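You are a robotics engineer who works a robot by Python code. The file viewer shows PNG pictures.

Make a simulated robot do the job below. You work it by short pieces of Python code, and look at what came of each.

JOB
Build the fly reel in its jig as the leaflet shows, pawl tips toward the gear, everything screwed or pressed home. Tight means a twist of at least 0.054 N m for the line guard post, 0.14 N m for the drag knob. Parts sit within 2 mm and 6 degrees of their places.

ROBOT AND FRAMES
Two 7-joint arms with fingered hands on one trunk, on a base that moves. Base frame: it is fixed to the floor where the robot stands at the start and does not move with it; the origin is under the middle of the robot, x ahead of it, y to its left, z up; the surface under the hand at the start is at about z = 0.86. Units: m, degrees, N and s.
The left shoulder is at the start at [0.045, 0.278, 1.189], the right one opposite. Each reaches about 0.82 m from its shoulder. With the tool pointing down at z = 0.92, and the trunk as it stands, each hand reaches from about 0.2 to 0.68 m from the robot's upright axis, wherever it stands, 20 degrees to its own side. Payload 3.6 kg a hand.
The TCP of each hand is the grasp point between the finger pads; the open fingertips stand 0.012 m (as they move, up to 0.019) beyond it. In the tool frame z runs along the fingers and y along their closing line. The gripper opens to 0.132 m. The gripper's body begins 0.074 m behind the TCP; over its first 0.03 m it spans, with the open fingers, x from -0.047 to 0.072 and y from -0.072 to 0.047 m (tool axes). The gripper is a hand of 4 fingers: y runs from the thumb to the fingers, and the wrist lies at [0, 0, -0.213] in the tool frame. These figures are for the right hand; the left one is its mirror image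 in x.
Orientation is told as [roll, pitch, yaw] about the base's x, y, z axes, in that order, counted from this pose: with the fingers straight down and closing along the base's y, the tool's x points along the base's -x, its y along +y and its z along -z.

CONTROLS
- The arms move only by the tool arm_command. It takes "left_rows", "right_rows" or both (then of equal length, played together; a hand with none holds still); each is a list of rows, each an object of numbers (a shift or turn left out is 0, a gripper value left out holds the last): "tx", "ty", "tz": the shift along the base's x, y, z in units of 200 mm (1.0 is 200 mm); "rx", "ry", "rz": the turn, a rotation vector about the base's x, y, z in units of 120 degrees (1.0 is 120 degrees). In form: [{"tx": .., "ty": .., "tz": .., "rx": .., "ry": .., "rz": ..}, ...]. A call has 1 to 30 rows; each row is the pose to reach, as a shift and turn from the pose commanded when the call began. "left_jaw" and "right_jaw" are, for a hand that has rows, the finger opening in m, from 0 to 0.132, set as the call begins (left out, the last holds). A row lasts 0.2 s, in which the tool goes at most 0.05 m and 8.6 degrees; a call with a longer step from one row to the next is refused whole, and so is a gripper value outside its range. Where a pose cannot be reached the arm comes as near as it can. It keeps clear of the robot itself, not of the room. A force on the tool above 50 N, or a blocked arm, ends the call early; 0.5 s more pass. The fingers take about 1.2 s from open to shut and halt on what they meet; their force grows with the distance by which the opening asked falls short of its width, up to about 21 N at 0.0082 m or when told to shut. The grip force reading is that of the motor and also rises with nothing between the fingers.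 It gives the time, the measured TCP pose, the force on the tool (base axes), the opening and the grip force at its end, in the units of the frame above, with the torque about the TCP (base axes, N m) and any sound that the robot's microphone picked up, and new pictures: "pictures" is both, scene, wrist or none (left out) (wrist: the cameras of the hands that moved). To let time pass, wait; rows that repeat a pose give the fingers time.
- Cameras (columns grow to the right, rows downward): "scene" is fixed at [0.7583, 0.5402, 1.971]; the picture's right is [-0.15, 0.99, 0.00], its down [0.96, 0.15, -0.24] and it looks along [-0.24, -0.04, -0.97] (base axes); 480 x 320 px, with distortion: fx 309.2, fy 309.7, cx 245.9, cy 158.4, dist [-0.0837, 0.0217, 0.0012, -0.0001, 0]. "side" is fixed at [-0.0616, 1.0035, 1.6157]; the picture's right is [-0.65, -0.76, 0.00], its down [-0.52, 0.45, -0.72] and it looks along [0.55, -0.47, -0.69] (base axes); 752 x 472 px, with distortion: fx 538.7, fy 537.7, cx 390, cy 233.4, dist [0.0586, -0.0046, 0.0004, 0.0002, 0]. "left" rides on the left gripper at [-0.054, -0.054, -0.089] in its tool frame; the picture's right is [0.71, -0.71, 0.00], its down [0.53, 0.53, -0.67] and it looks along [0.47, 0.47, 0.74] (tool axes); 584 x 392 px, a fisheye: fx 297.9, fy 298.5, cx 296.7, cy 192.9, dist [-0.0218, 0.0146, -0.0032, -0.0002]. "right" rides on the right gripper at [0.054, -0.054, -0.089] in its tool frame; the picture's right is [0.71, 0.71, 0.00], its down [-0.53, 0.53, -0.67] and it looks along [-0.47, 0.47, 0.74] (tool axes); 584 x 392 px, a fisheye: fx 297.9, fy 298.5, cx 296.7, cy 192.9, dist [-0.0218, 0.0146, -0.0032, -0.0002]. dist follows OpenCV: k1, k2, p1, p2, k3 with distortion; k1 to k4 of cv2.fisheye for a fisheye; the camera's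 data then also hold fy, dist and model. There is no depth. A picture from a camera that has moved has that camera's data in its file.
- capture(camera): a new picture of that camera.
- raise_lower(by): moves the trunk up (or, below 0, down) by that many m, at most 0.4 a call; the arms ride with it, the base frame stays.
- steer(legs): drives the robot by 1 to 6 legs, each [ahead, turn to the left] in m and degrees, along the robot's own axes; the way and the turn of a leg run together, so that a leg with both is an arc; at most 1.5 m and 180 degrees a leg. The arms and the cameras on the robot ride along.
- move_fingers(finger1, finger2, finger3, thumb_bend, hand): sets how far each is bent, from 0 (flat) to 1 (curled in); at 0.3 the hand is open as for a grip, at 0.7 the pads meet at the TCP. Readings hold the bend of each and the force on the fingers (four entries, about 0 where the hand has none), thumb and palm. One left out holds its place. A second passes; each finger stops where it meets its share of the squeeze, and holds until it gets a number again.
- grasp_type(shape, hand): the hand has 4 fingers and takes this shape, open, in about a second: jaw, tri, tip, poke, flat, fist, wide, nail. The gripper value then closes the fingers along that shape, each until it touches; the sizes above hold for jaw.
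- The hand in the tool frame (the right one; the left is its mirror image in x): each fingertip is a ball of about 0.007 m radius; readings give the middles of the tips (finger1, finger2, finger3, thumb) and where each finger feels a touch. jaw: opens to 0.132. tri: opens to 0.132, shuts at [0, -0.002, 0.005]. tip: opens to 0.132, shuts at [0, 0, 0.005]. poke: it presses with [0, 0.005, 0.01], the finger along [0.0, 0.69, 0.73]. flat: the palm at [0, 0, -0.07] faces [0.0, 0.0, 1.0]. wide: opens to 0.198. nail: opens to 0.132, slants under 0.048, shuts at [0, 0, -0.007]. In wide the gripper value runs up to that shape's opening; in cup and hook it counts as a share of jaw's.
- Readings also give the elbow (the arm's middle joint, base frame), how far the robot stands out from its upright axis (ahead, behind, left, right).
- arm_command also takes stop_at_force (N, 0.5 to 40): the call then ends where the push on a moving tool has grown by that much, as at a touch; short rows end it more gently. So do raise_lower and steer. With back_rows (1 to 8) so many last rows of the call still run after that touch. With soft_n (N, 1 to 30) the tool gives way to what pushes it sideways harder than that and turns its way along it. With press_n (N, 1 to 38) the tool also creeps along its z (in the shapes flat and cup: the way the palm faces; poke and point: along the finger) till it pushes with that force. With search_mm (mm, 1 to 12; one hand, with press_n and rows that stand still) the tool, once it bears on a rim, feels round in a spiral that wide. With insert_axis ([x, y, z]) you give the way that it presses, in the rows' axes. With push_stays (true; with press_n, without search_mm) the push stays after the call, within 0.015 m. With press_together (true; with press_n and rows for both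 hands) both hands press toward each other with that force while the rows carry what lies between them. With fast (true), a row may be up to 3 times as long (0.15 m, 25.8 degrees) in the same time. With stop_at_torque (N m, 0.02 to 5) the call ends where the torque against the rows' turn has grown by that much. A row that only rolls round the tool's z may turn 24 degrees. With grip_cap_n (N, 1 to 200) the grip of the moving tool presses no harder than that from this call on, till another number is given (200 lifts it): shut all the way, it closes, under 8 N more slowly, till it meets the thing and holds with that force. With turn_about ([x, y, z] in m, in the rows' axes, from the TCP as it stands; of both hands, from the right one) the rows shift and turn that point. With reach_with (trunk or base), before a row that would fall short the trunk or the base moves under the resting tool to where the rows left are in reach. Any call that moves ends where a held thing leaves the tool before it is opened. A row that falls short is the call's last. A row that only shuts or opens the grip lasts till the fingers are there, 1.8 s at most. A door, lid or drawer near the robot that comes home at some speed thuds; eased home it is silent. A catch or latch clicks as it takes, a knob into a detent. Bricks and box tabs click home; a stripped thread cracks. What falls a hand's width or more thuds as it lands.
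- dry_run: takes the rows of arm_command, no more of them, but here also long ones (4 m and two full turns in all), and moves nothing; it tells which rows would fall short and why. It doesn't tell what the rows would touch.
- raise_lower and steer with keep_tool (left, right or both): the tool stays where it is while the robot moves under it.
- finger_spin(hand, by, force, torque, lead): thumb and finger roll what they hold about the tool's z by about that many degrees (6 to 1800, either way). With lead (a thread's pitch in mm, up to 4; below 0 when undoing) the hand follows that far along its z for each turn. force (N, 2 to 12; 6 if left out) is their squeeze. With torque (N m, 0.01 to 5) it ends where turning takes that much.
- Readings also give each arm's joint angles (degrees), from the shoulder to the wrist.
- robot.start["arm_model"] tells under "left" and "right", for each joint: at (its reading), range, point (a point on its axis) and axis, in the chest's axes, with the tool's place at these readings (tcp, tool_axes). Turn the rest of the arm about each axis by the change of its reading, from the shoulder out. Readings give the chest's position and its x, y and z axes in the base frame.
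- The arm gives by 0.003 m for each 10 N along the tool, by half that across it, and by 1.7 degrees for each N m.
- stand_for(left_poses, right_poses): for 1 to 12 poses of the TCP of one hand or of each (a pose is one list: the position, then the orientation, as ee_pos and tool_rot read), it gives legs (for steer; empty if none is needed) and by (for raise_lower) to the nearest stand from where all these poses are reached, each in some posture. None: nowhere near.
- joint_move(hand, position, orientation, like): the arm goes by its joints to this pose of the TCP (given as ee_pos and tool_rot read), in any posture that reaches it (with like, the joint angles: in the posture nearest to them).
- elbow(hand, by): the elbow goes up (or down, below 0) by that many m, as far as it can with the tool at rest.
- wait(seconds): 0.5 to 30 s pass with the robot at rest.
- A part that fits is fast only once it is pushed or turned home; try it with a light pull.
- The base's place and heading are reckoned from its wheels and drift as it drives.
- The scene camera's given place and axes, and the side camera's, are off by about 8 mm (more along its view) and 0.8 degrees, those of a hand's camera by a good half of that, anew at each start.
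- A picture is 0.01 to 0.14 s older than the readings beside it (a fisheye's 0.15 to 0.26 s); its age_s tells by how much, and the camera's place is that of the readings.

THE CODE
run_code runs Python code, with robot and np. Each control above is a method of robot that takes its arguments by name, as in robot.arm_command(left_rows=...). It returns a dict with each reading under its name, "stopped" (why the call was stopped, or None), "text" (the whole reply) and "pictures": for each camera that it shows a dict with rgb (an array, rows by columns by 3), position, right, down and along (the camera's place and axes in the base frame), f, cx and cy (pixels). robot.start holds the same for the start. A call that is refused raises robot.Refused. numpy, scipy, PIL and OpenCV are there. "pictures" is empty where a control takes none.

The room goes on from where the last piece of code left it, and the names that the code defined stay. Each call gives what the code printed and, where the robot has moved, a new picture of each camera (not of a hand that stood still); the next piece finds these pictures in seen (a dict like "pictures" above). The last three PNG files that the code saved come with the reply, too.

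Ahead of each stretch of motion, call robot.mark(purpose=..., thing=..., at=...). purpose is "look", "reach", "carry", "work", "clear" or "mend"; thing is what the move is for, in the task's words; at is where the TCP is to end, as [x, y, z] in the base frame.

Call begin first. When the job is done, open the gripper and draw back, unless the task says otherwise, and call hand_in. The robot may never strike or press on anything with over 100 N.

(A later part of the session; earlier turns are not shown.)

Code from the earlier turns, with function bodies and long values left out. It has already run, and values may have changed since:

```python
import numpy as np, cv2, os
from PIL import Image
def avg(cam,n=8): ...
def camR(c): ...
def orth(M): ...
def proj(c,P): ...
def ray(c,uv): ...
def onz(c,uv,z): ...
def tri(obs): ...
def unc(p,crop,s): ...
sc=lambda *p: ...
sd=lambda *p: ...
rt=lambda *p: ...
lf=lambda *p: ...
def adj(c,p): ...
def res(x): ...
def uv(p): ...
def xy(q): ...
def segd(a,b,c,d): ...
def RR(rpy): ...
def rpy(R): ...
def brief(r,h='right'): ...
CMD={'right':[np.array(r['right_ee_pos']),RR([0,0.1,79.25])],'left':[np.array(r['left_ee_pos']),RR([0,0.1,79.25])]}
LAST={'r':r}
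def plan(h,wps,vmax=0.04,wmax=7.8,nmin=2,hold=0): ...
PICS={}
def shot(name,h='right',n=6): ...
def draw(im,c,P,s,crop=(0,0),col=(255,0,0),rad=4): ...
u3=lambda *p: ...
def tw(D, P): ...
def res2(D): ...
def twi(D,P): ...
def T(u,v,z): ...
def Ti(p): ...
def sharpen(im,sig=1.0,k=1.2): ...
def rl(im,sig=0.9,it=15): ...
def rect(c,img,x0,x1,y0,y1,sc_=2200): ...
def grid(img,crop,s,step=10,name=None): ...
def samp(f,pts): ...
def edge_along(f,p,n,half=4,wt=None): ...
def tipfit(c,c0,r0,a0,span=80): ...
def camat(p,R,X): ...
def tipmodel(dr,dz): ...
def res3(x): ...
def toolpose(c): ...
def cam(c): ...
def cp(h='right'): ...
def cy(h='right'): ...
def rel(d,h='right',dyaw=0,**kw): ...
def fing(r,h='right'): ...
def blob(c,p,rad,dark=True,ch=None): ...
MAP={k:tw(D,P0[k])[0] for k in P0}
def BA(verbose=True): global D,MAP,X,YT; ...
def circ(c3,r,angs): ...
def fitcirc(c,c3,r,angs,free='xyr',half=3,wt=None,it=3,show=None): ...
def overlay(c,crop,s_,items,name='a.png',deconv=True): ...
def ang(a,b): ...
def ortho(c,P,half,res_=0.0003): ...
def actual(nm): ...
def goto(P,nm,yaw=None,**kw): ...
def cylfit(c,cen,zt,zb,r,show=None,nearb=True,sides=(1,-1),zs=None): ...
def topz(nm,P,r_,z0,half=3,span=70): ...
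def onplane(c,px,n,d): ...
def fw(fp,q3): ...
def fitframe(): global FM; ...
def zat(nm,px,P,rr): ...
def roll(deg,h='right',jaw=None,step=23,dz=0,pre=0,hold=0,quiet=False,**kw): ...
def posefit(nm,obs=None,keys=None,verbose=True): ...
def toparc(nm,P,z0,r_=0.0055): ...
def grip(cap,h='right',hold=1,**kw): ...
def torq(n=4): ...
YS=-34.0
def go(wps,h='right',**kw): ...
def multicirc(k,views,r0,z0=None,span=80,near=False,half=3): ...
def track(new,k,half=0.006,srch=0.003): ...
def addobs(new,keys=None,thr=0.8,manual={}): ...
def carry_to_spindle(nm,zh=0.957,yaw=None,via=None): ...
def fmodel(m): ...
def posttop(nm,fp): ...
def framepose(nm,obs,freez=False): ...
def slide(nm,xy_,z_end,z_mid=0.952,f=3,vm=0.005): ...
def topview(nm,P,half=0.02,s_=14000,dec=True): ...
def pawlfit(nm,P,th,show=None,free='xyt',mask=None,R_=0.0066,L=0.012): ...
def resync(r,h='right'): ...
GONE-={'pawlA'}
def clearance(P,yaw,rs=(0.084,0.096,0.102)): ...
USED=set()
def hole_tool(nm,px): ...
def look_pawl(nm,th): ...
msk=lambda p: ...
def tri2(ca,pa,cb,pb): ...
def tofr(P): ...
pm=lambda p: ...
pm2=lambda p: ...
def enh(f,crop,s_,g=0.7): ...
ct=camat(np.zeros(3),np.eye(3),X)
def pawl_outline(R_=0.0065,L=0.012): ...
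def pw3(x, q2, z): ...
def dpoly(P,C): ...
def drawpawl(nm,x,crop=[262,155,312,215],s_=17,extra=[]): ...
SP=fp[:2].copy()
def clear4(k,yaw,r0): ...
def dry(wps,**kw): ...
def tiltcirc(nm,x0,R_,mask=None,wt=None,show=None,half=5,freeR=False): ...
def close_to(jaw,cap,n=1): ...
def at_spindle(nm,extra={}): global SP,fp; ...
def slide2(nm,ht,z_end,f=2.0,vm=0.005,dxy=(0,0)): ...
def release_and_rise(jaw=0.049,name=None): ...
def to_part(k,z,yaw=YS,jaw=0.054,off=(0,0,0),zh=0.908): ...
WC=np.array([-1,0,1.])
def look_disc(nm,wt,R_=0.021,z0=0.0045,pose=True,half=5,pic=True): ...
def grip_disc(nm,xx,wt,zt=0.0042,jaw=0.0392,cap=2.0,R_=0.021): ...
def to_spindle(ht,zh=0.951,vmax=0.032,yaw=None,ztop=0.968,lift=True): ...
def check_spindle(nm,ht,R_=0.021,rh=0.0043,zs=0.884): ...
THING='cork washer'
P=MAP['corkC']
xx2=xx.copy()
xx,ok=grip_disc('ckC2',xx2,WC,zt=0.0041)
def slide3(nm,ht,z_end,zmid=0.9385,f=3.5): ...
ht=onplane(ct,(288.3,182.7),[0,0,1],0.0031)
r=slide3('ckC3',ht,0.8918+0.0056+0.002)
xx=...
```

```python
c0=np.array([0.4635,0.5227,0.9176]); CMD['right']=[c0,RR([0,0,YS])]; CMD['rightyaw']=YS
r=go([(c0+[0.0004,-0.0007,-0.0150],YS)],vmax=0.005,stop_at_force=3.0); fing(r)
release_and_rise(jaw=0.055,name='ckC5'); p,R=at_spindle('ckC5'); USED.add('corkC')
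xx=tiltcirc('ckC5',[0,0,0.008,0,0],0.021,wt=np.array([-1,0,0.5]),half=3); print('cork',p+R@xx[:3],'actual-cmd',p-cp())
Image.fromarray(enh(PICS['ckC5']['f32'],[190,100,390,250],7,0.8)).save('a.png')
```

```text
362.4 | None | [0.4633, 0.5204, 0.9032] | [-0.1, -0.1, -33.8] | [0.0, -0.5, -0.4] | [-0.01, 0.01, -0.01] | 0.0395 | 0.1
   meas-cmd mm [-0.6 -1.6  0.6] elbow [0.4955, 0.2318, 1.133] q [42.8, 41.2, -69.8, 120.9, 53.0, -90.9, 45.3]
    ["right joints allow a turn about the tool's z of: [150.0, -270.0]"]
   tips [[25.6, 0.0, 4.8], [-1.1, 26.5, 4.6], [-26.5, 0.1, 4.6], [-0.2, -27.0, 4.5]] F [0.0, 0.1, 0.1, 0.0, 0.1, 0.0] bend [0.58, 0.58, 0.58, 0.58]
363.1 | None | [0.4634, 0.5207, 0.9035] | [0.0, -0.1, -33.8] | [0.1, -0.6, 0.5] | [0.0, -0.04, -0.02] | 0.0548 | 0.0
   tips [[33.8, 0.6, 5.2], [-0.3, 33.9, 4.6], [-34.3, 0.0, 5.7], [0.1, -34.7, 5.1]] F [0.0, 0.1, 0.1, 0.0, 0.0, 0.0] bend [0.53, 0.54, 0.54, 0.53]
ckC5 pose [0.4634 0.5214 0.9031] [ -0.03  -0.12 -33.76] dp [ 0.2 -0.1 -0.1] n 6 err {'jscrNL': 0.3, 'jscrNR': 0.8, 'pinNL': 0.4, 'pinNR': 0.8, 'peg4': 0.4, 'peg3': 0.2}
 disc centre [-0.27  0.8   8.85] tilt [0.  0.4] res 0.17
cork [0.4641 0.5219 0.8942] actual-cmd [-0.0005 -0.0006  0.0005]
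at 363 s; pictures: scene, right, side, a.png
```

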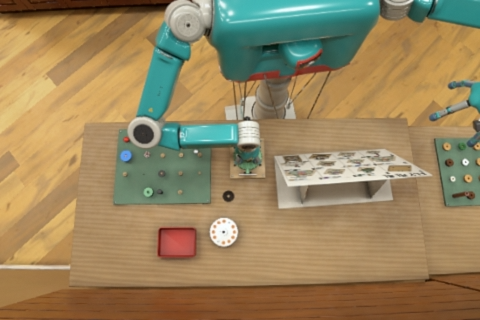

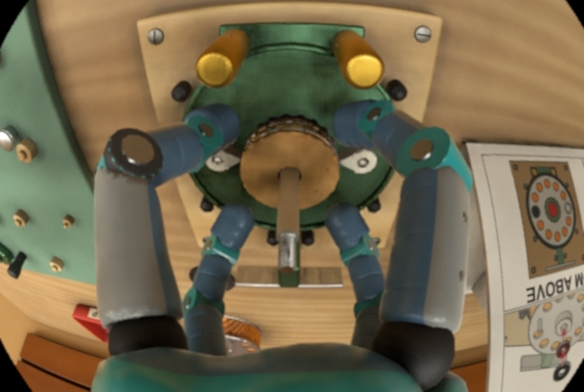

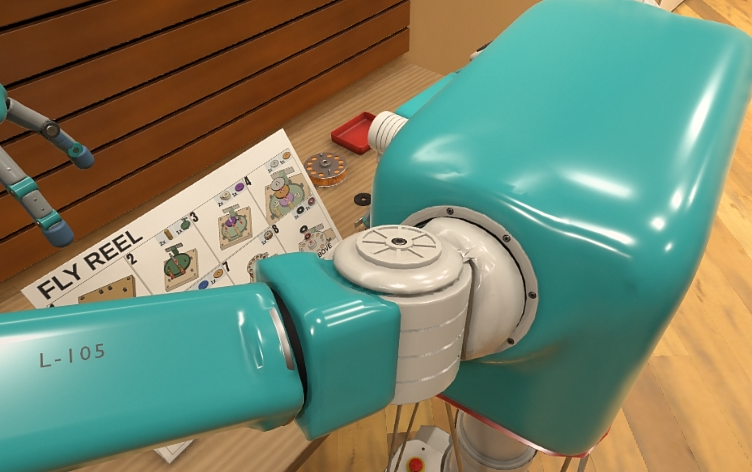

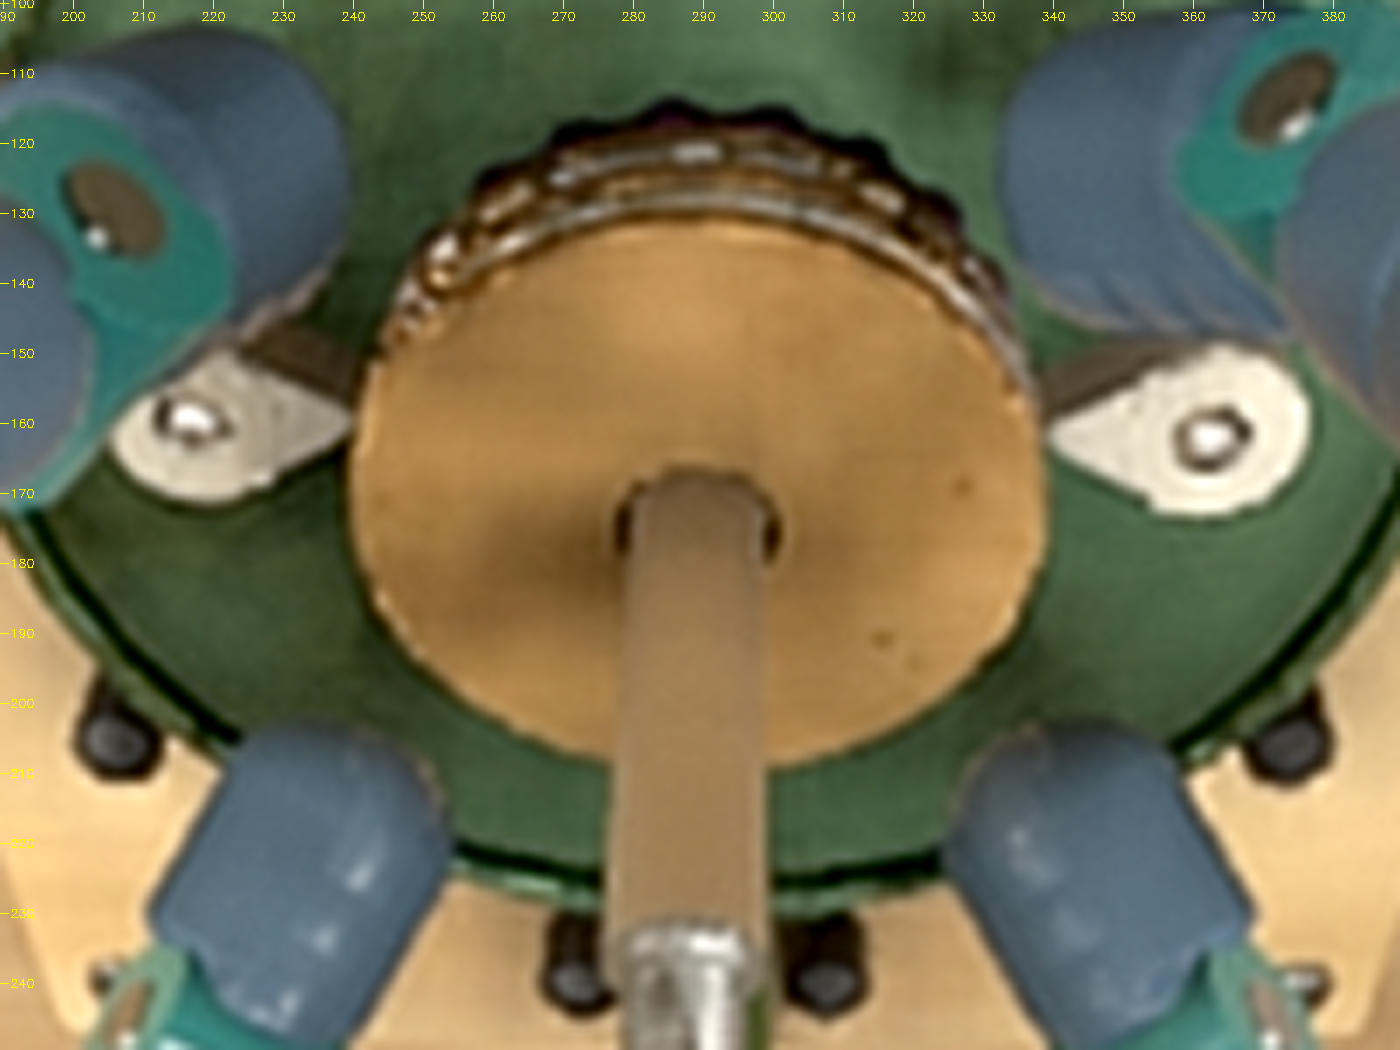

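```python
THING='blue washer'; WB=np.array([0,1,-1.])
P=MAP['blue']; robot.mark(purpose='reach',thing=THING,at=[float(P[0]),float(P[1]),0.8848])
r=to_part('blue',0.8852,off=np.array([0.0,0.0006,0]),jaw=0.055); fing(r)
xx=look_disc('bl1',WB)
```

```text
367.6 | None | [0.5398, 0.0819, 0.8861] | [0.0, -0.1, -33.8] | [0.4, 0.2, 0.0] | [0.03, -0.02, 0.01] | 0.055 | 0.1
   meas-cmd mm [-0.7 -0.2  0.9] elbow [0.3643, 0.0274, 1.3281] q [11.6, 98.9, -61.8, 100.7, 91.1, -38.7, -30.1]
    ["right joints allow a turn about the tool's z of: [200.0, -140.0]"]
   tips [[33.8, 0.6, 5.2], [-0.3, 33.9, 4.6], [-34.3, 0.0, 5.7], [0.1, -34.7, 5.1]] F [0.0, 0.0, 0.0, 0.1, 0.1, 0.1] bend [0.53, 0.53, 0.53, 0.53]
 disc centre [ 0.57 -0.36  6.35] tilt [-1.4 -1.2] res 0.19
 tool [0.5412 0.0818 0.8862] disc [0.5405 0.0818 0.8798]
at 368 s; pictures: scene, right, side, a.png
```

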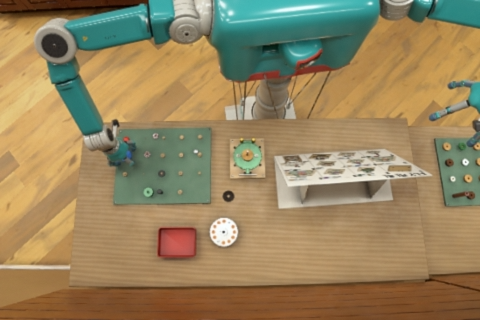

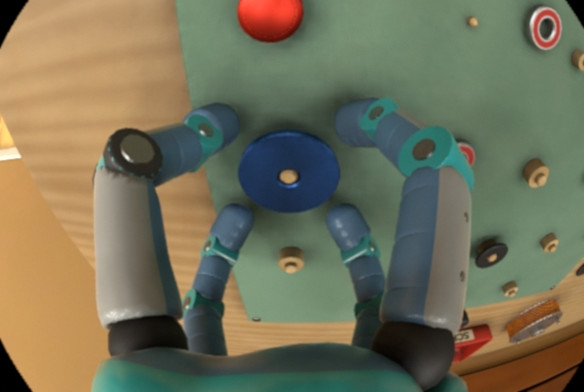

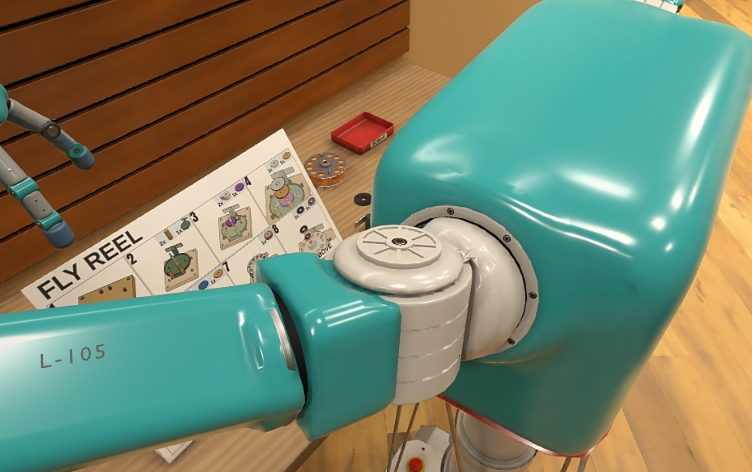

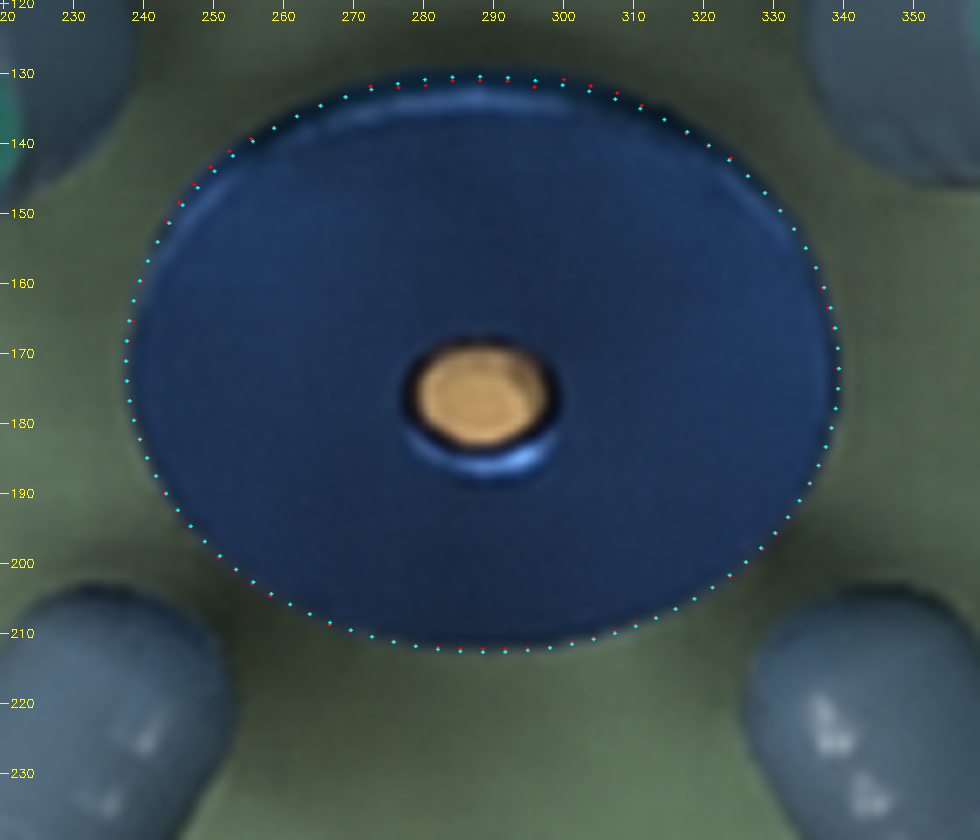

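```python
xx,ok=grip_disc('bl2',xx,WB,zt=0.0045,jaw=0.0388,cap=2.5)
if ok:
    GONE.add('blue'); robot.mark(purpose='carry',thing=THING,at=[float(SP[0]),float(SP[1]),0.903])
    ht=xx[:3]; OFFJ=np.array([0.0,0.0006,0]); r=to_spindle(ht,zh=0.952); fing(r); check_spindle('bl3',ht,zs=0.8942)
```

```text
368.7 | None | [0.5415, 0.0808, 0.8854] | [0.0, -0.1, -33.8] | [-0.5, 0.0, 0.2] | [-0.02, 0.01, -0.02] | 0.0405 | 2.6
   meas-cmd mm [ 1.6 -1.3  2.1] elbow [0.3643, 0.0274, 1.3281] q [11.5, 98.8, -61.8, 100.7, 90.9, -38.5, -30.0]
    ["right joints allow a turn about the tool's z of: [200.0, -140.0]"]
   tips [[25.9, 0.3, 5.4], [-0.7, 27.4, 5.0], [-26.6, -0.8, 4.7], [0.0, -25.8, 5.2]] F [1.4, 1.3, 1.4, 0.1, 1.4, 0.0] bend [0.58, 0.58, 0.58, 0.58]
   touch [[0.021, 0.0007, 0.0053], [0.0007, 0.0206, 0.0047], [-0.0208, -0.0013, 0.0048], [-0.0003, -0.0207, 0.0047]]
 disc centre [-0.44  0.75  5.36] tilt [-0.7 -0.7] res 0.15
 tool [0.5408 0.0811 0.8851] disc [0.5416 0.0815 0.8797]
ok True
373.4 | None | [0.465, 0.5218, 0.9539] | [0.0, -0.1, -33.8] | [0.4, 0.3, -0.2] | [0.02, 0.0, -0.01] | 0.0405 | 2.9
   meas-cmd mm [ 1.5 -0.2  1.9] elbow [0.5082, 0.2347, 1.1518] q [46.0, 42.4, -65.1, 126.2, 59.1, -96.5, 47.9]
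    ["right joints allow a turn about the tool's z of: [130.0, -240.0]"]
   tips [[25.9, 0.3, 5.4], [-0.7, 27.4, 5.0], [-26.6, -0.8, 4.7], [0.0, -25.8, 5.2]] F [1.6, 1.3, 1.5, 0.0, 1.3, 0.0] bend [0.58, 0.58, 0.58, 0.58]
bl3 pose [0.4644 0.521  0.9539] [  0.03  -0.06 -33.8 ] dp [-0.1 -0.5 -0.2] n 8 err {'jscrNL': 0.1, 'jscrNR': 0.3, 'pinNL': 0.3, 'pinNR': 0.4, 'jscrFL': 0.2, 'jscrFR': 0.1, 'peg4': 0.3, 'peg3': 0.7}
frame [0.4642 0.5218] 9.87 postz 0.9117 [ 0.3  0.  -0.4 -0. ]
hole - spindle [ 0.96 -0.32  7.83] actual-cmd [ 0.92 -0.98  1.88]
at 373 s; pictures: scene, right, side, a.png
```

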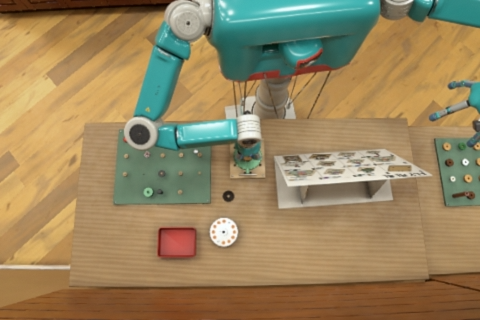

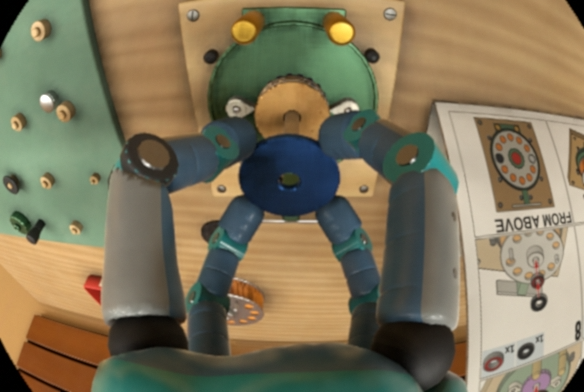

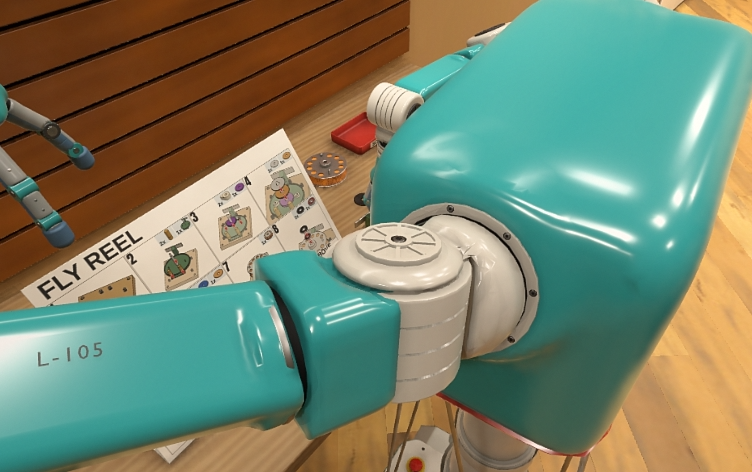

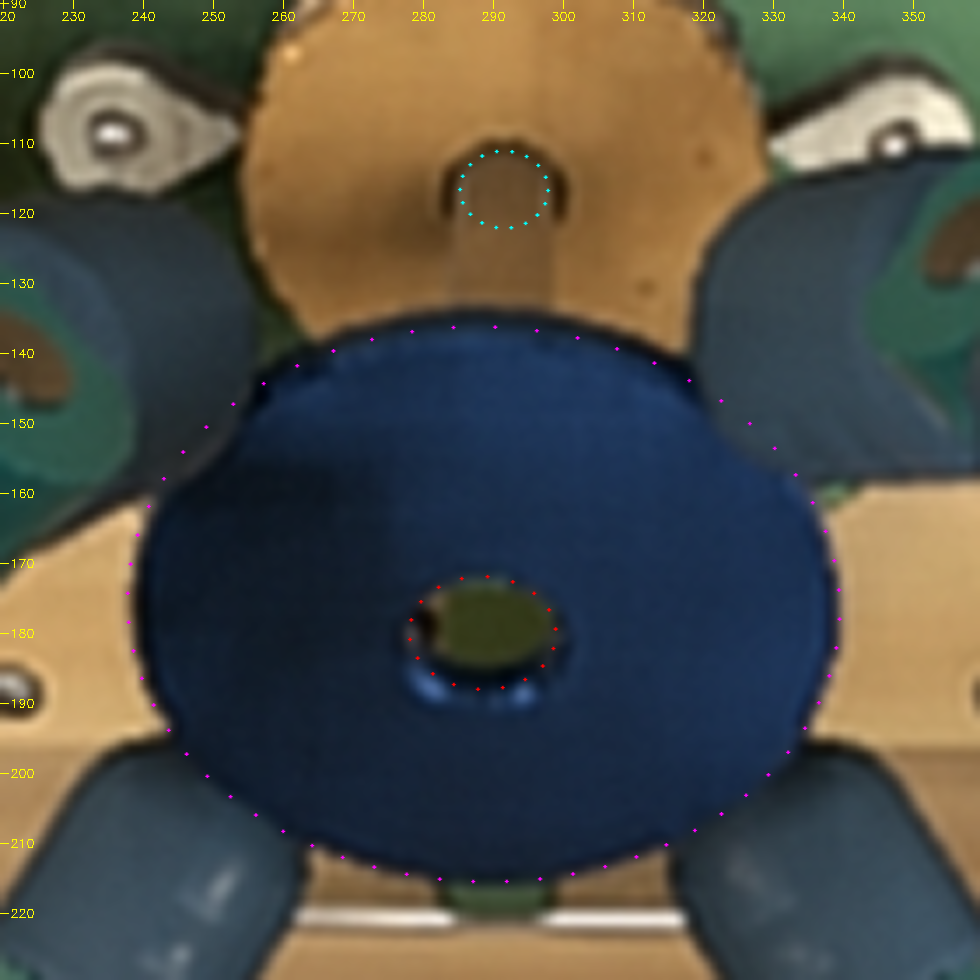

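```python
r=slide3('bl3',ht,0.8942+0.0077+0.0015,zmid=0.9405)
shot('bl4',n=3)
if not r['stopped']:
    release_and_rise(jaw=0.052,name='bl5'); p,R=at_spindle('bl5'); USED.add('blue')
    xx=tiltcirc('bl5',[0,0,0.007,0,0],0.021,wt=WB,half=3); print('blue',p+R@xx[:3])
Image.fromarray(np.hstack([enh(PICS[k]['f32'],[215,115,365,245],4,1.0) for k in ['bl3m','bl4','bl5'] if k in PICS])).save('a.png')
```

```text
bl3m pose [0.4622 0.5219 0.9398] [  0.08  -0.08 -33.74] dp [0.4 0.4 0.5] n 8 err {'jscrNL': 0.2, 'jscrNR': 0.5, 'pinNL': 0.4, 'pinNR': 0.5, 'jscrFL': 0.3, 'jscrFR': 0.3, 'peg4': 0.4, 'peg3': 0.7}
frame [0.4642 0.5217] 9.84 postz 0.9117 [ 0.4 -0.  -0.4 -0. ]
 off at the thread [-1.13  0.79 -0.  ] actual-cmd [-0.13  0.05  2.41]
376.7 | stopped in row 6 (right hand): the held thing left the tool; the commanded pose is now the measured one | [0.4646, 0.5209, 0.9208] | [0.0, -0.1, -33.8] | [-0.3, 0.3, 0.2] | [0.0, -0.02, 0.0] | 0.0386 | 0.1
   meas-cmd mm [ 1.5  0.  19.8] elbow [0.4991, 0.2328, 1.1393] q [44.2, 42.0, -68.5, 123.2, 55.2, -92.5, 46.4]
    ["right joints allow a turn about the tool's z of: [140.0, -270.0]", 'stopped in row 6 (right hand): the held thing left the tool; the commanded pose is now the measured one']
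   tips [[25.9, 0.3, 5.4], [-0.1, 25.5, 5.3], [-26.6, -0.8, 4.7], [0.0, -25.8, 5.2]] F [0.0, 0.0, 0.1, 0.0, 0.2, 0.0] bend [0.59, 0.58, 0.58, 0.59]
at 377 s; pictures: scene, right, side, a.png
```

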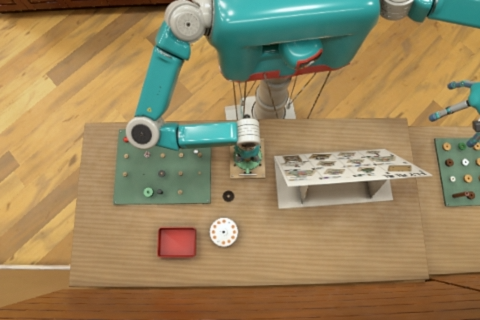

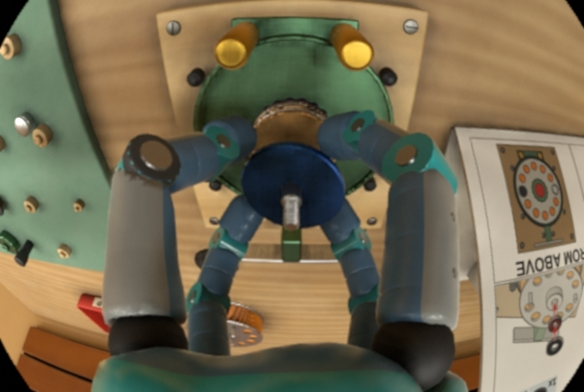

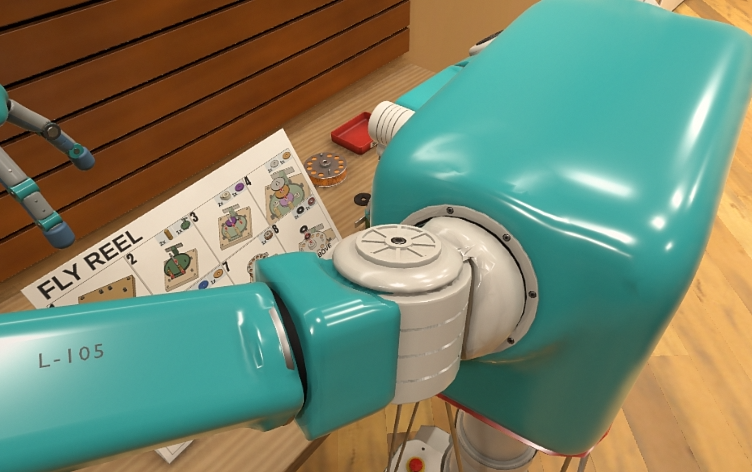

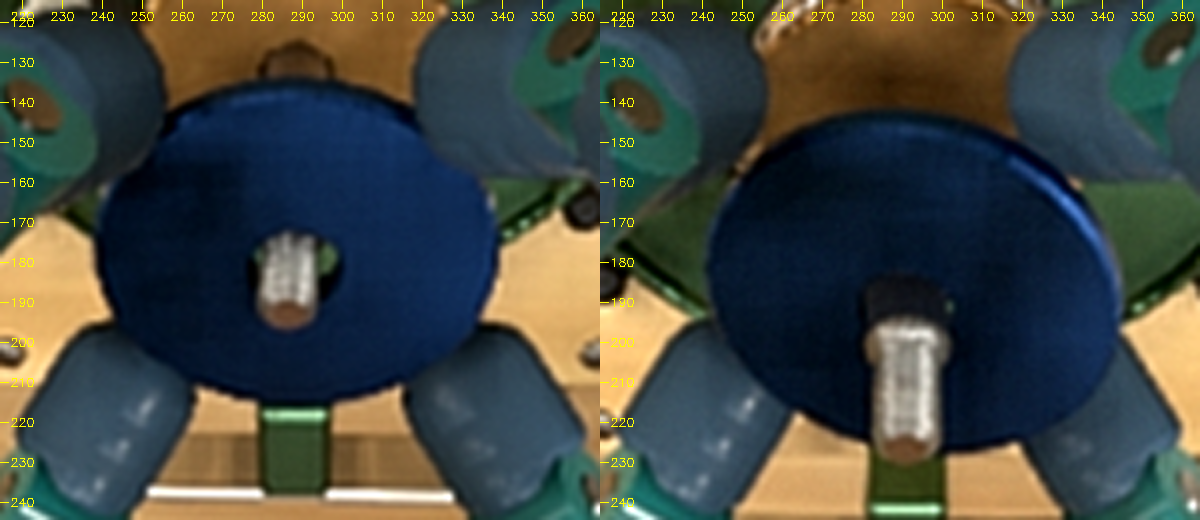

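```python
c0=np.array([0.4646,0.5209,0.9208]); CMD['right']=[c0,RR([0,0,YS])]; CMD['rightyaw']=YS
r=go([(c0+[-0.0003,0.001,-0.0155],YS)],vmax=0.005,stop_at_force=3.0); fing(r)
release_and_rise(jaw=0.052,name='bl5'); p,R=at_spindle('bl5'); USED.add('blue')
xx=tiltcirc('bl5',[0,0,0.008,0,0],0.021,wt=np.array([1,0.5,-1.]),half=3); print('blue',p+R@xx[:3],'actual-cmd',p-cp())
Image.fromarray(enh(PICS['bl5']['f32'],[190,100,390,250],7,0.7)).save('a.png')
```

```text
378.2 | None | [0.4647, 0.5212, 0.9064] | [0.0, -0.1, -33.8] | [-0.5, 0.1, 0.2] | [-0.02, 0.01, 0.01] | 0.0388 | 0.1
   meas-cmd mm [ 0.4 -0.7  1.1] elbow [0.5, 0.2338, 1.1358] q [43.1, 41.2, -69.7, 121.0, 53.3, -90.9, 45.4]
    ["right joints allow a turn about the tool's z of: [150.0, -270.0]"]
   tips [[25.9, 0.3, 5.4], [-0.1, 25.5, 5.3], [-26.6, -0.8, 4.7], [0.0, -25.8, 5.2]] F [0.0, 0.0, 0.1, 0.1, 0.3, 0.0] bend [0.59, 0.58, 0.58, 0.59]
379.1 | None | [0.4647, 0.5214, 0.9067] | [0.0, -0.1, -33.8] | [0.5, -0.5, 0.0] | [-0.02, -0.03, 0.02] | 0.0512 | 0.0
   tips [[32.6, 0.7, 5.6], [0.7, 32.2, 4.6], [-32.2, 0.7, 5.1], [0.3, -32.7, 5.8]] F [0.1, 0.0, 0.1, 0.0, 0.0, 0.0] bend [0.54, 0.54, 0.54, 0.55]
bl5 pose [0.4639 0.5217 0.9057] [ -0.04  -0.13 -33.78] dp [-0.2  0.1 -0.8] n 6 err {'jscrNL': 0.4, 'jscrNR': 0.7, 'pinNL': 0.7, 'pinNR': 0.7, 'peg4': 0.3, 'peg3': 0.2}
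frame [0.4643 0.5218] 9.88 postz 0.9117 [ 0.4 -0.  -0.4 -0. ]
 disc centre [-0.54  0.94  9.14] tilt [-2.9 -2. ] res 0.19
blue [0.4649 0.5221 0.8966] actual-cmd [-0.0004 -0.0002  0.0004]
at 379 s; pictures: scene, right, side, a.png
```

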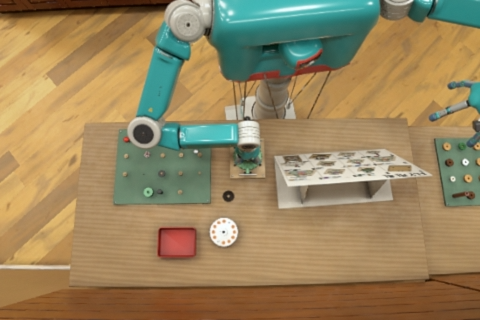

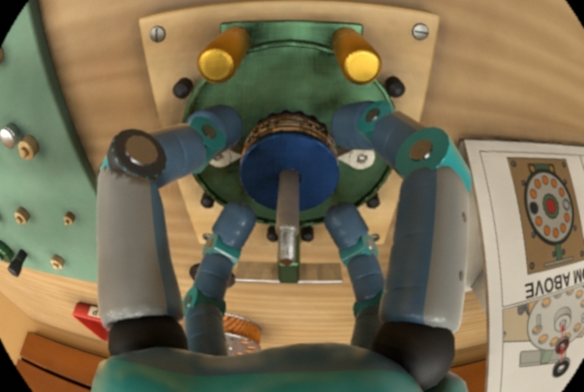

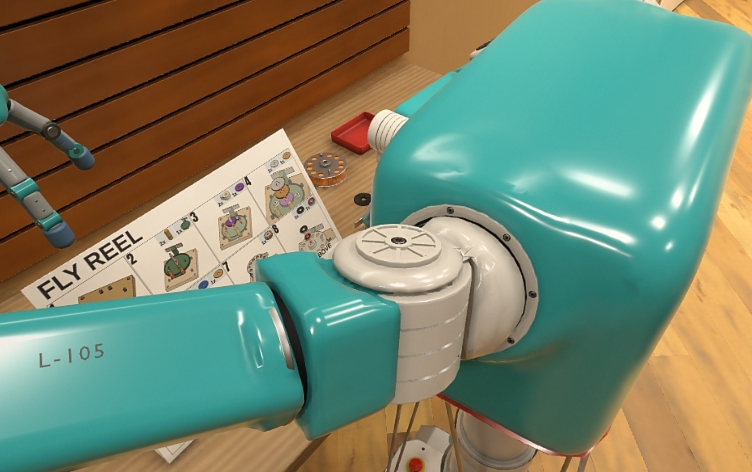

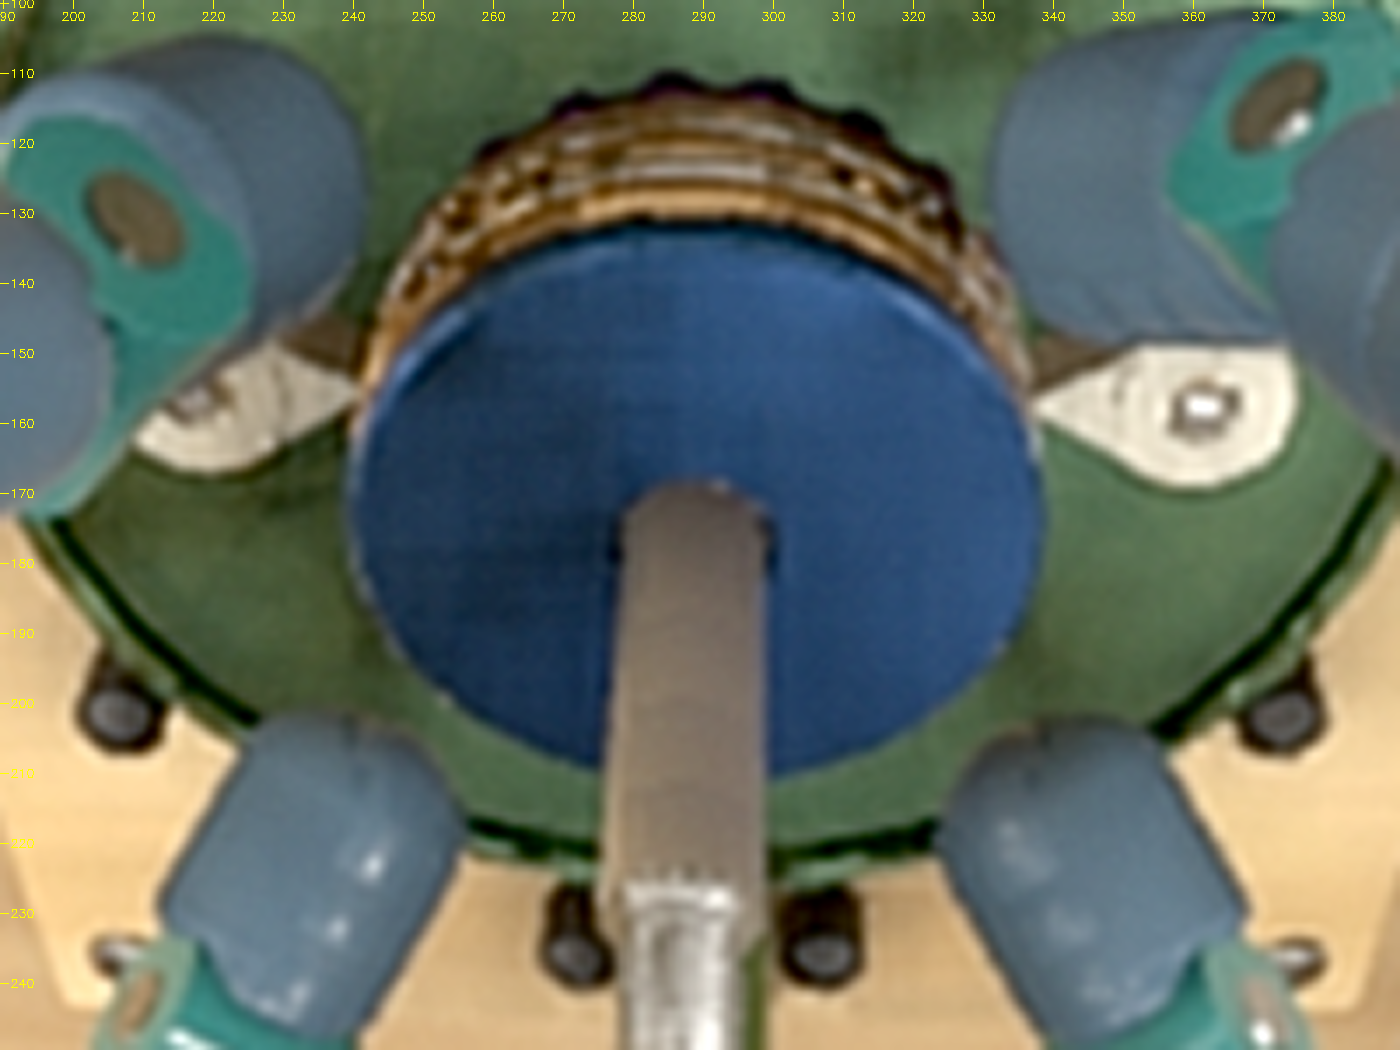

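```python
rows=[]
def bestviews(k,n=4):
    out=[]
    for nm in PICS:
        if 'pose' not in PICS[nm] or PICS[nm].get('hand')!='right': continue
        c=cam(nm); u=proj(c,MAP[k])[0]
        if not(25<u[0]<560 and 15<u[1]<330): continue
        t=topview(nm,MAP[k],half=0.012,s_=4000,dec=False).astype(float)
        out.append((np.linalg.norm(c['position']-MAP[k]),nm,u))
    return sorted(out,key=lambda x:x[0])
for k in ['bearA','bearB','cap','weight','knob','handle','spring']:
    print(k,[(nm,round(d,3),np.round(u).tolist()) for d,nm,u in bestviews(k)[:9]])
ims=[[topview(nm,MAP[k],half=0.016,s_=10000) for nm in v] for k,v in [('bearA',['bl1','ckA5','postA1','stB1']),('bearB',['ckC1','postB1','stB1','ckA5'])]]
Image.fromarray(np.vstack([np.hstack(x) for x in ims])).save('a.png')
Image.fromarray(cv2.resize(np.clip(rl(PICS['leaf']['f32']),0,255).astype(np.uint8),None,fx=2.8,fy=2.8,interpolation=cv2.INTER_CUBIC)).save('b.png')
```

```text
bearA [('bl1', np.float64(0.143), [546.0, 28.0]), ('gear2', np.float64(0.144), [44.0, 35.0]), ('postA3', np.float64(0.145), [360.0, 179.0]), ('postA2', np.float64(0.146), [359.0, 181.0]), ('ckA2', np.float64(0.159), [85.0, 163.0]), ('ckA6', np.float64(0.16), [89.0, 163.0]), ('ckA5', np.float64(0.16), [89.0, 169.0]), ('ckA4', np.float64(0.16), [89.0, 169.0]), ('ckA3', np.float64(0.16), [87.0, 160.0])]
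bearB [('ckC1', np.float64(0.123), [506.0, 18.0]), ('ckB1', np.float64(0.138), [159.0, 160.0]), ('bl1', np.float64(0.144), [457.0, 160.0]), ('postA3', np.float64(0.174), [243.0, 235.0]), ('postA2', np.float64(0.175), [242.0, 236.0]), ('gear2', np.float64(0.179), [57.0, 170.0]), ('postA1', np.float64(0.202), [252.0, 189.0]), ('gear1', np.float64(0.204), [89.0, 128.0]), ('ckA2', np.float64(0.215), [101.0, 248.0])]
cap [('postA3', np.float64(0.131), [138.0, 83.0]), ('postA2', np.float64(0.131), [138.0, 86.0]), ('postA1', np.float64(0.166), [174.0, 55.0])]
weight [('pwA3', np.float64(0.109), [389.0, 110.0]), ('pwA6', np.float64(0.117), [366.0, 78.0]), ('pwA2', np.float64(0.123), [377.0, 94.0]), ('gear2', np.float64(0.128), [418.0, 154.0]), ('pwA7', np.float64(0.134), [396.0, 189.0]), ('pwA1', np.float64(0.134), [370.0, 80.0]), ('pwA5', np.float64(0.139), [362.0, 71.0]), ('gear1', np.float64(0.159), [393.0, 107.0]), ('stA1', np.float64(0.165), [265.0, 256.0])]
knob [('pwB1', np.float64(0.132), [420.0, 168.0]), ('postB2', np.float64(0.176), [331.0, 257.0]), ('ckC1', np.float64(0.19), [442.0, 271.0]), ('postB1', np.float64(0.199), [326.0, 215.0]), ('stB1', np.float64(0.206), [115.0, 268.0]), ('ckB1', np.float64(0.235), [233.0, 319.0]), ('bl1', np.float64(0.246), [407.0, 314.0]), ('gear2', np.float64(0.259), [155.0, 313.0]), ('gear1', np.float64(0.274), [164.0, 272.0])]
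handle [('pwB1', np.float64(0.147), [514.0, 186.0]), ('stB1', np.float64(0.18), [172.0, 295.0]), ('postB2', np.float64(0.181), [408.0, 275.0]), ('pwA1', np.float64(0.2), [26.0, 163.0]), ('postB1', np.float64(0.201), [395.0, 231.0]), ('pwA6', np.float64(0.202), [31.0, 207.0]), ('ckC1', np.float64(0.211), [503.0, 283.0]), ('gear1', np.float64(0.253), [210.0, 290.0]), ('bl1', np.float64(0.263), [459.0, 323.0])]
spring [('pwB1', np.float64(0.135), [532.0, 25.0]), ('stB1', np.float64(0.14), [136.0, 186.0]), ('postB2', np.float64(0.144), [435.0, 163.0]), ('pwA3', np.float64(0.145), [30.0, 86.0]), ('pwA2', np.float64(0.155), [50.0, 72.0]), ('pwA6', np.float64(0.162), [47.0, 99.0]), ('pwA1', np.float64(0.164), [65.0, 55.0]), ('pwA5', np.float64(0.167), [67.0, 30.0]), ('postB1', np.float64(0.172), [411.0, 126.0])]
at 379 s; pictures: a.png, b.png
```

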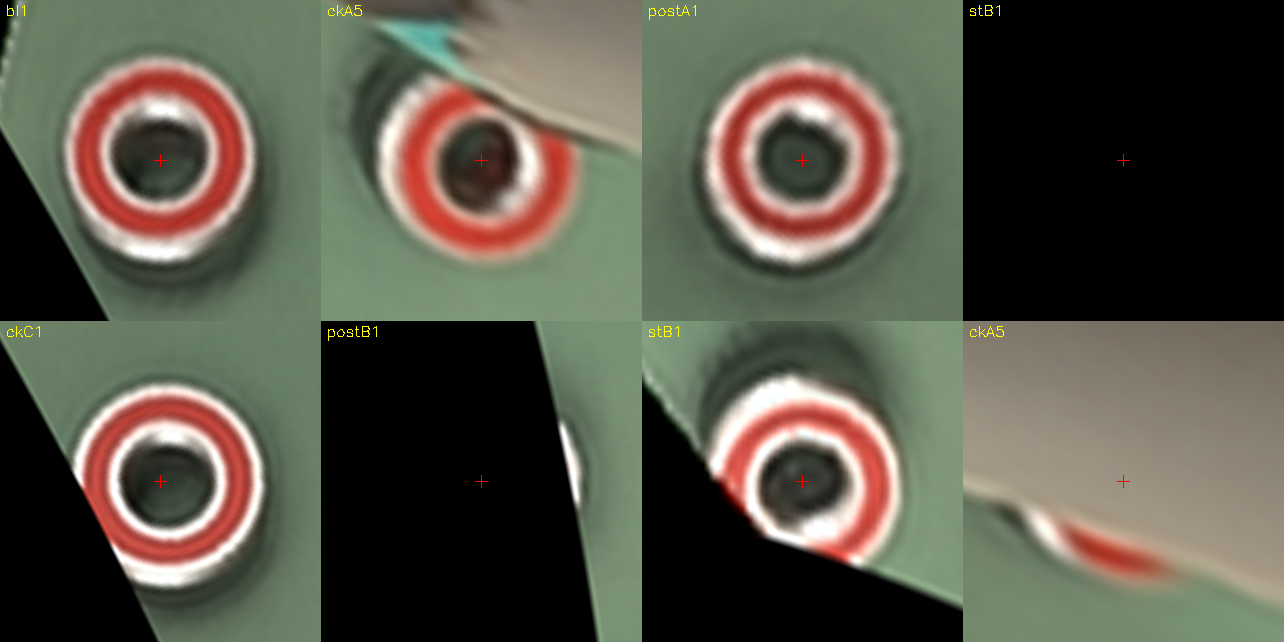

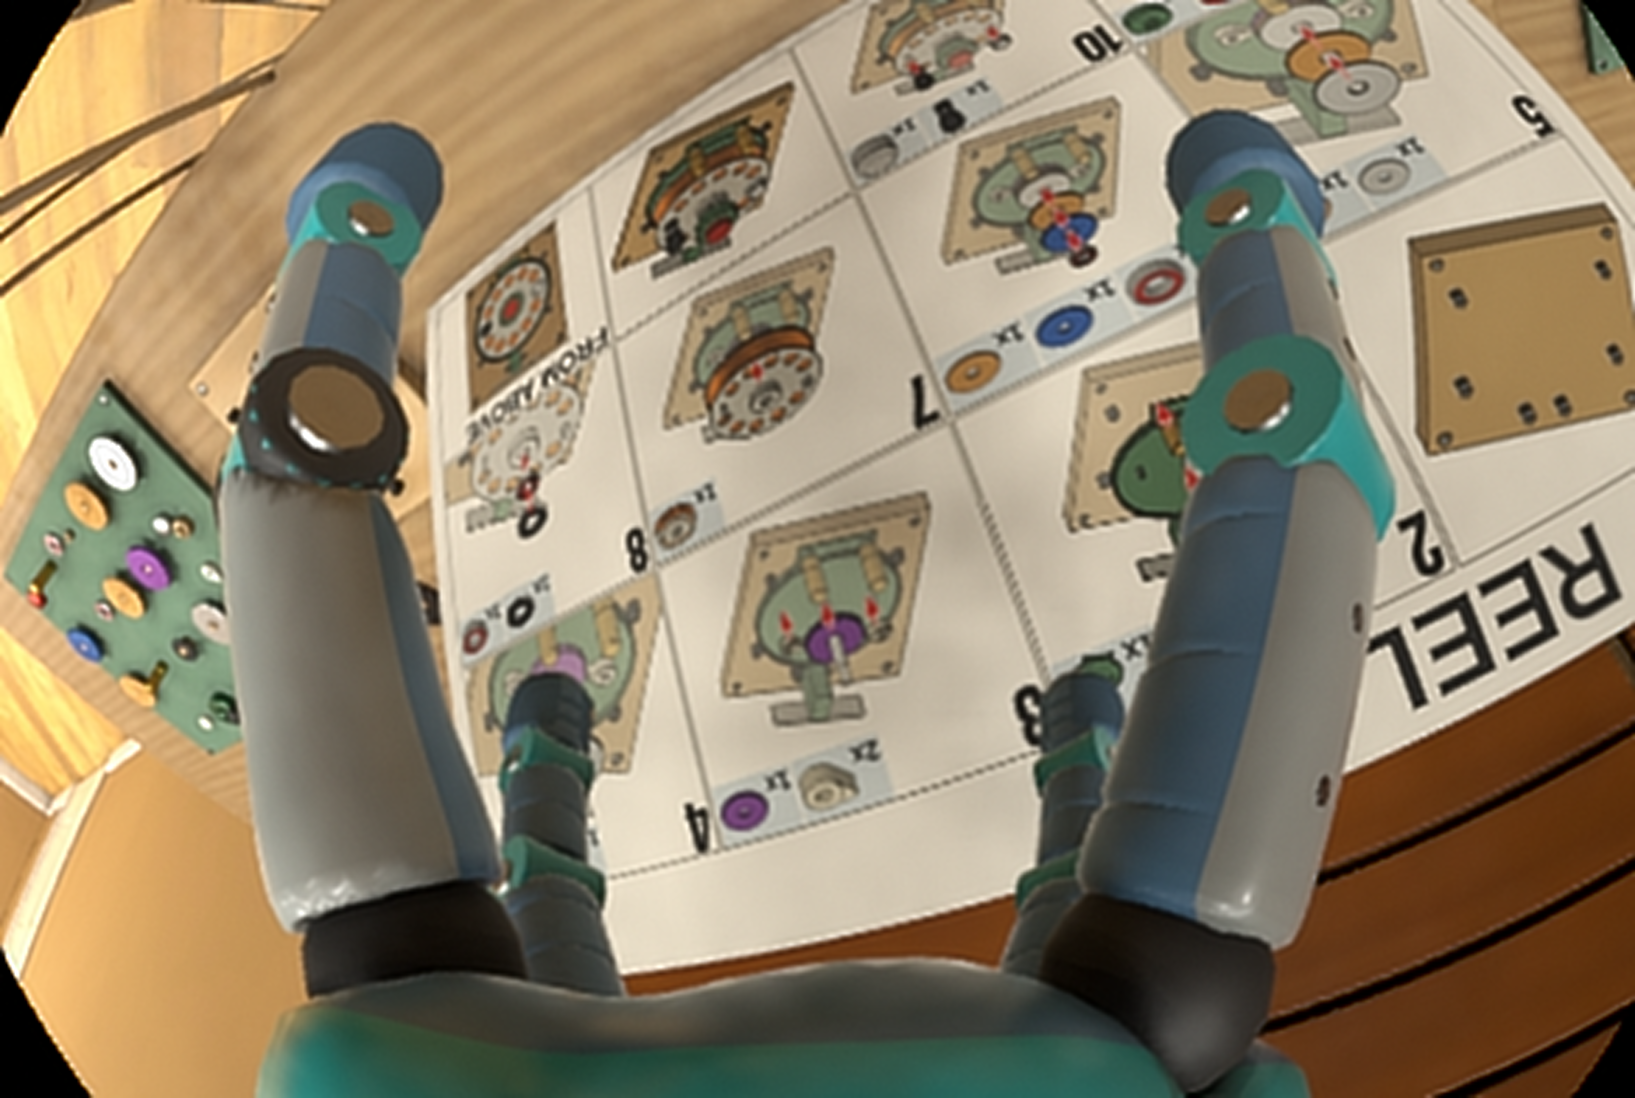

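```python
MAP['bearA']=np.array([0.4467,0.1701,0.8749]); MAP['bearB']=np.array([0.5208,0.1565,0.8749])
THING='bearing'; p0=cp()
robot.mark(purpose='clear',thing='blue washer',at=[0.474,0.47,0.967])
r=go([(np.r_[p0[:2],0.952],YS),((0.472,0.475,0.967),YS)],grip_cap_n=200,quiet=True)
P=MAP['bearA']; robot.mark(purpose='reach',thing=THING,at=[float(P[0]),float(P[1]),0.87])
r=robot.grasp_type(shape='nail',hand='right'); LAST['r']=r; fing(r)
r=go([((0.478,0.35,0.955),YS),((0.452,0.20,0.92),YS),((P[0],P[1],0.895),YS)],jaw=0.029,quiet=True)
r=go([((P[0],P[1],0.8745),YS)],vmax=0.008,hold=2); fing(r)
q=shot('beA1'); posefit('beA1'); show=[]
WR=np.array([-1,1,0.])
def bearfit(nm,z0,show=None):
    return tiltcirc(nm,[0,0,z0,0,0],0.0083,wt=WR,half=4,show=show)
c=cam('beA1'); p,R=PICS['beA1']['pose']
x,e=fitcirc(c,P,0.0083,np.arange(0,360,10),'xyr',half=4,wt=WR,show=show); print(x,e,'in tool',R.T@(x[:3]-p))
a=overlay(c,np.array([230,135,350,235]),9,show)
```

```text
tips [[94.7, -0.2, -6.9], [-0.3, 71.9, 5.9], [-91.0, 0.1, -4.9], [0.7, -71.7, 5.6]] F [0.0, 0.1, 0.1, 0.0, 0.1, 0.0] bend [0.08, 0.31, 0.12, 0.32]
385.0 | None | [0.446, 0.1692, 0.8744] | [0.0, -0.1, -33.8] | [0.6, -0.1, -1.3] | [0.01, -0.02, -0.03] | 0.0299 | 0.2
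   meas-cmd mm [-0.7 -0.9 -0.1] elbow [0.3583, 0.026, 1.3226] q [6.8, 99.1, -65.2, 125.2, 55.0, -38.5, 10.6]
    ["right joints allow a turn about the tool's z of: [250.0, -190.0]"]
   tips [[93.4, -0.5, -5.6], [0.4, 20.2, -7.3], [-96.4, -0.5, -9.5], [-0.1, -21.9, -7.4]] F [0.0, 0.1, 0.1, 0.1, 0.0, 0.0] bend [0.08, 0.66, 0.05, 0.55]
beA1 pose [0.4446 0.1687 0.8755] [ -0.24  -0.22 -33.97] dp [-1.1 -0.3  1.9] n 4 err {'bearA': 0.3, 'bearB': 0.3, 'cap': 2.0, 'jscrFR': 0.6}
[0.447  0.1707 0.8749 0.0087] 0.07265857676107006 in tool [-0.0009  0.003   0.0006]
at 385 s; pictures: scene, right, side, a.png
```

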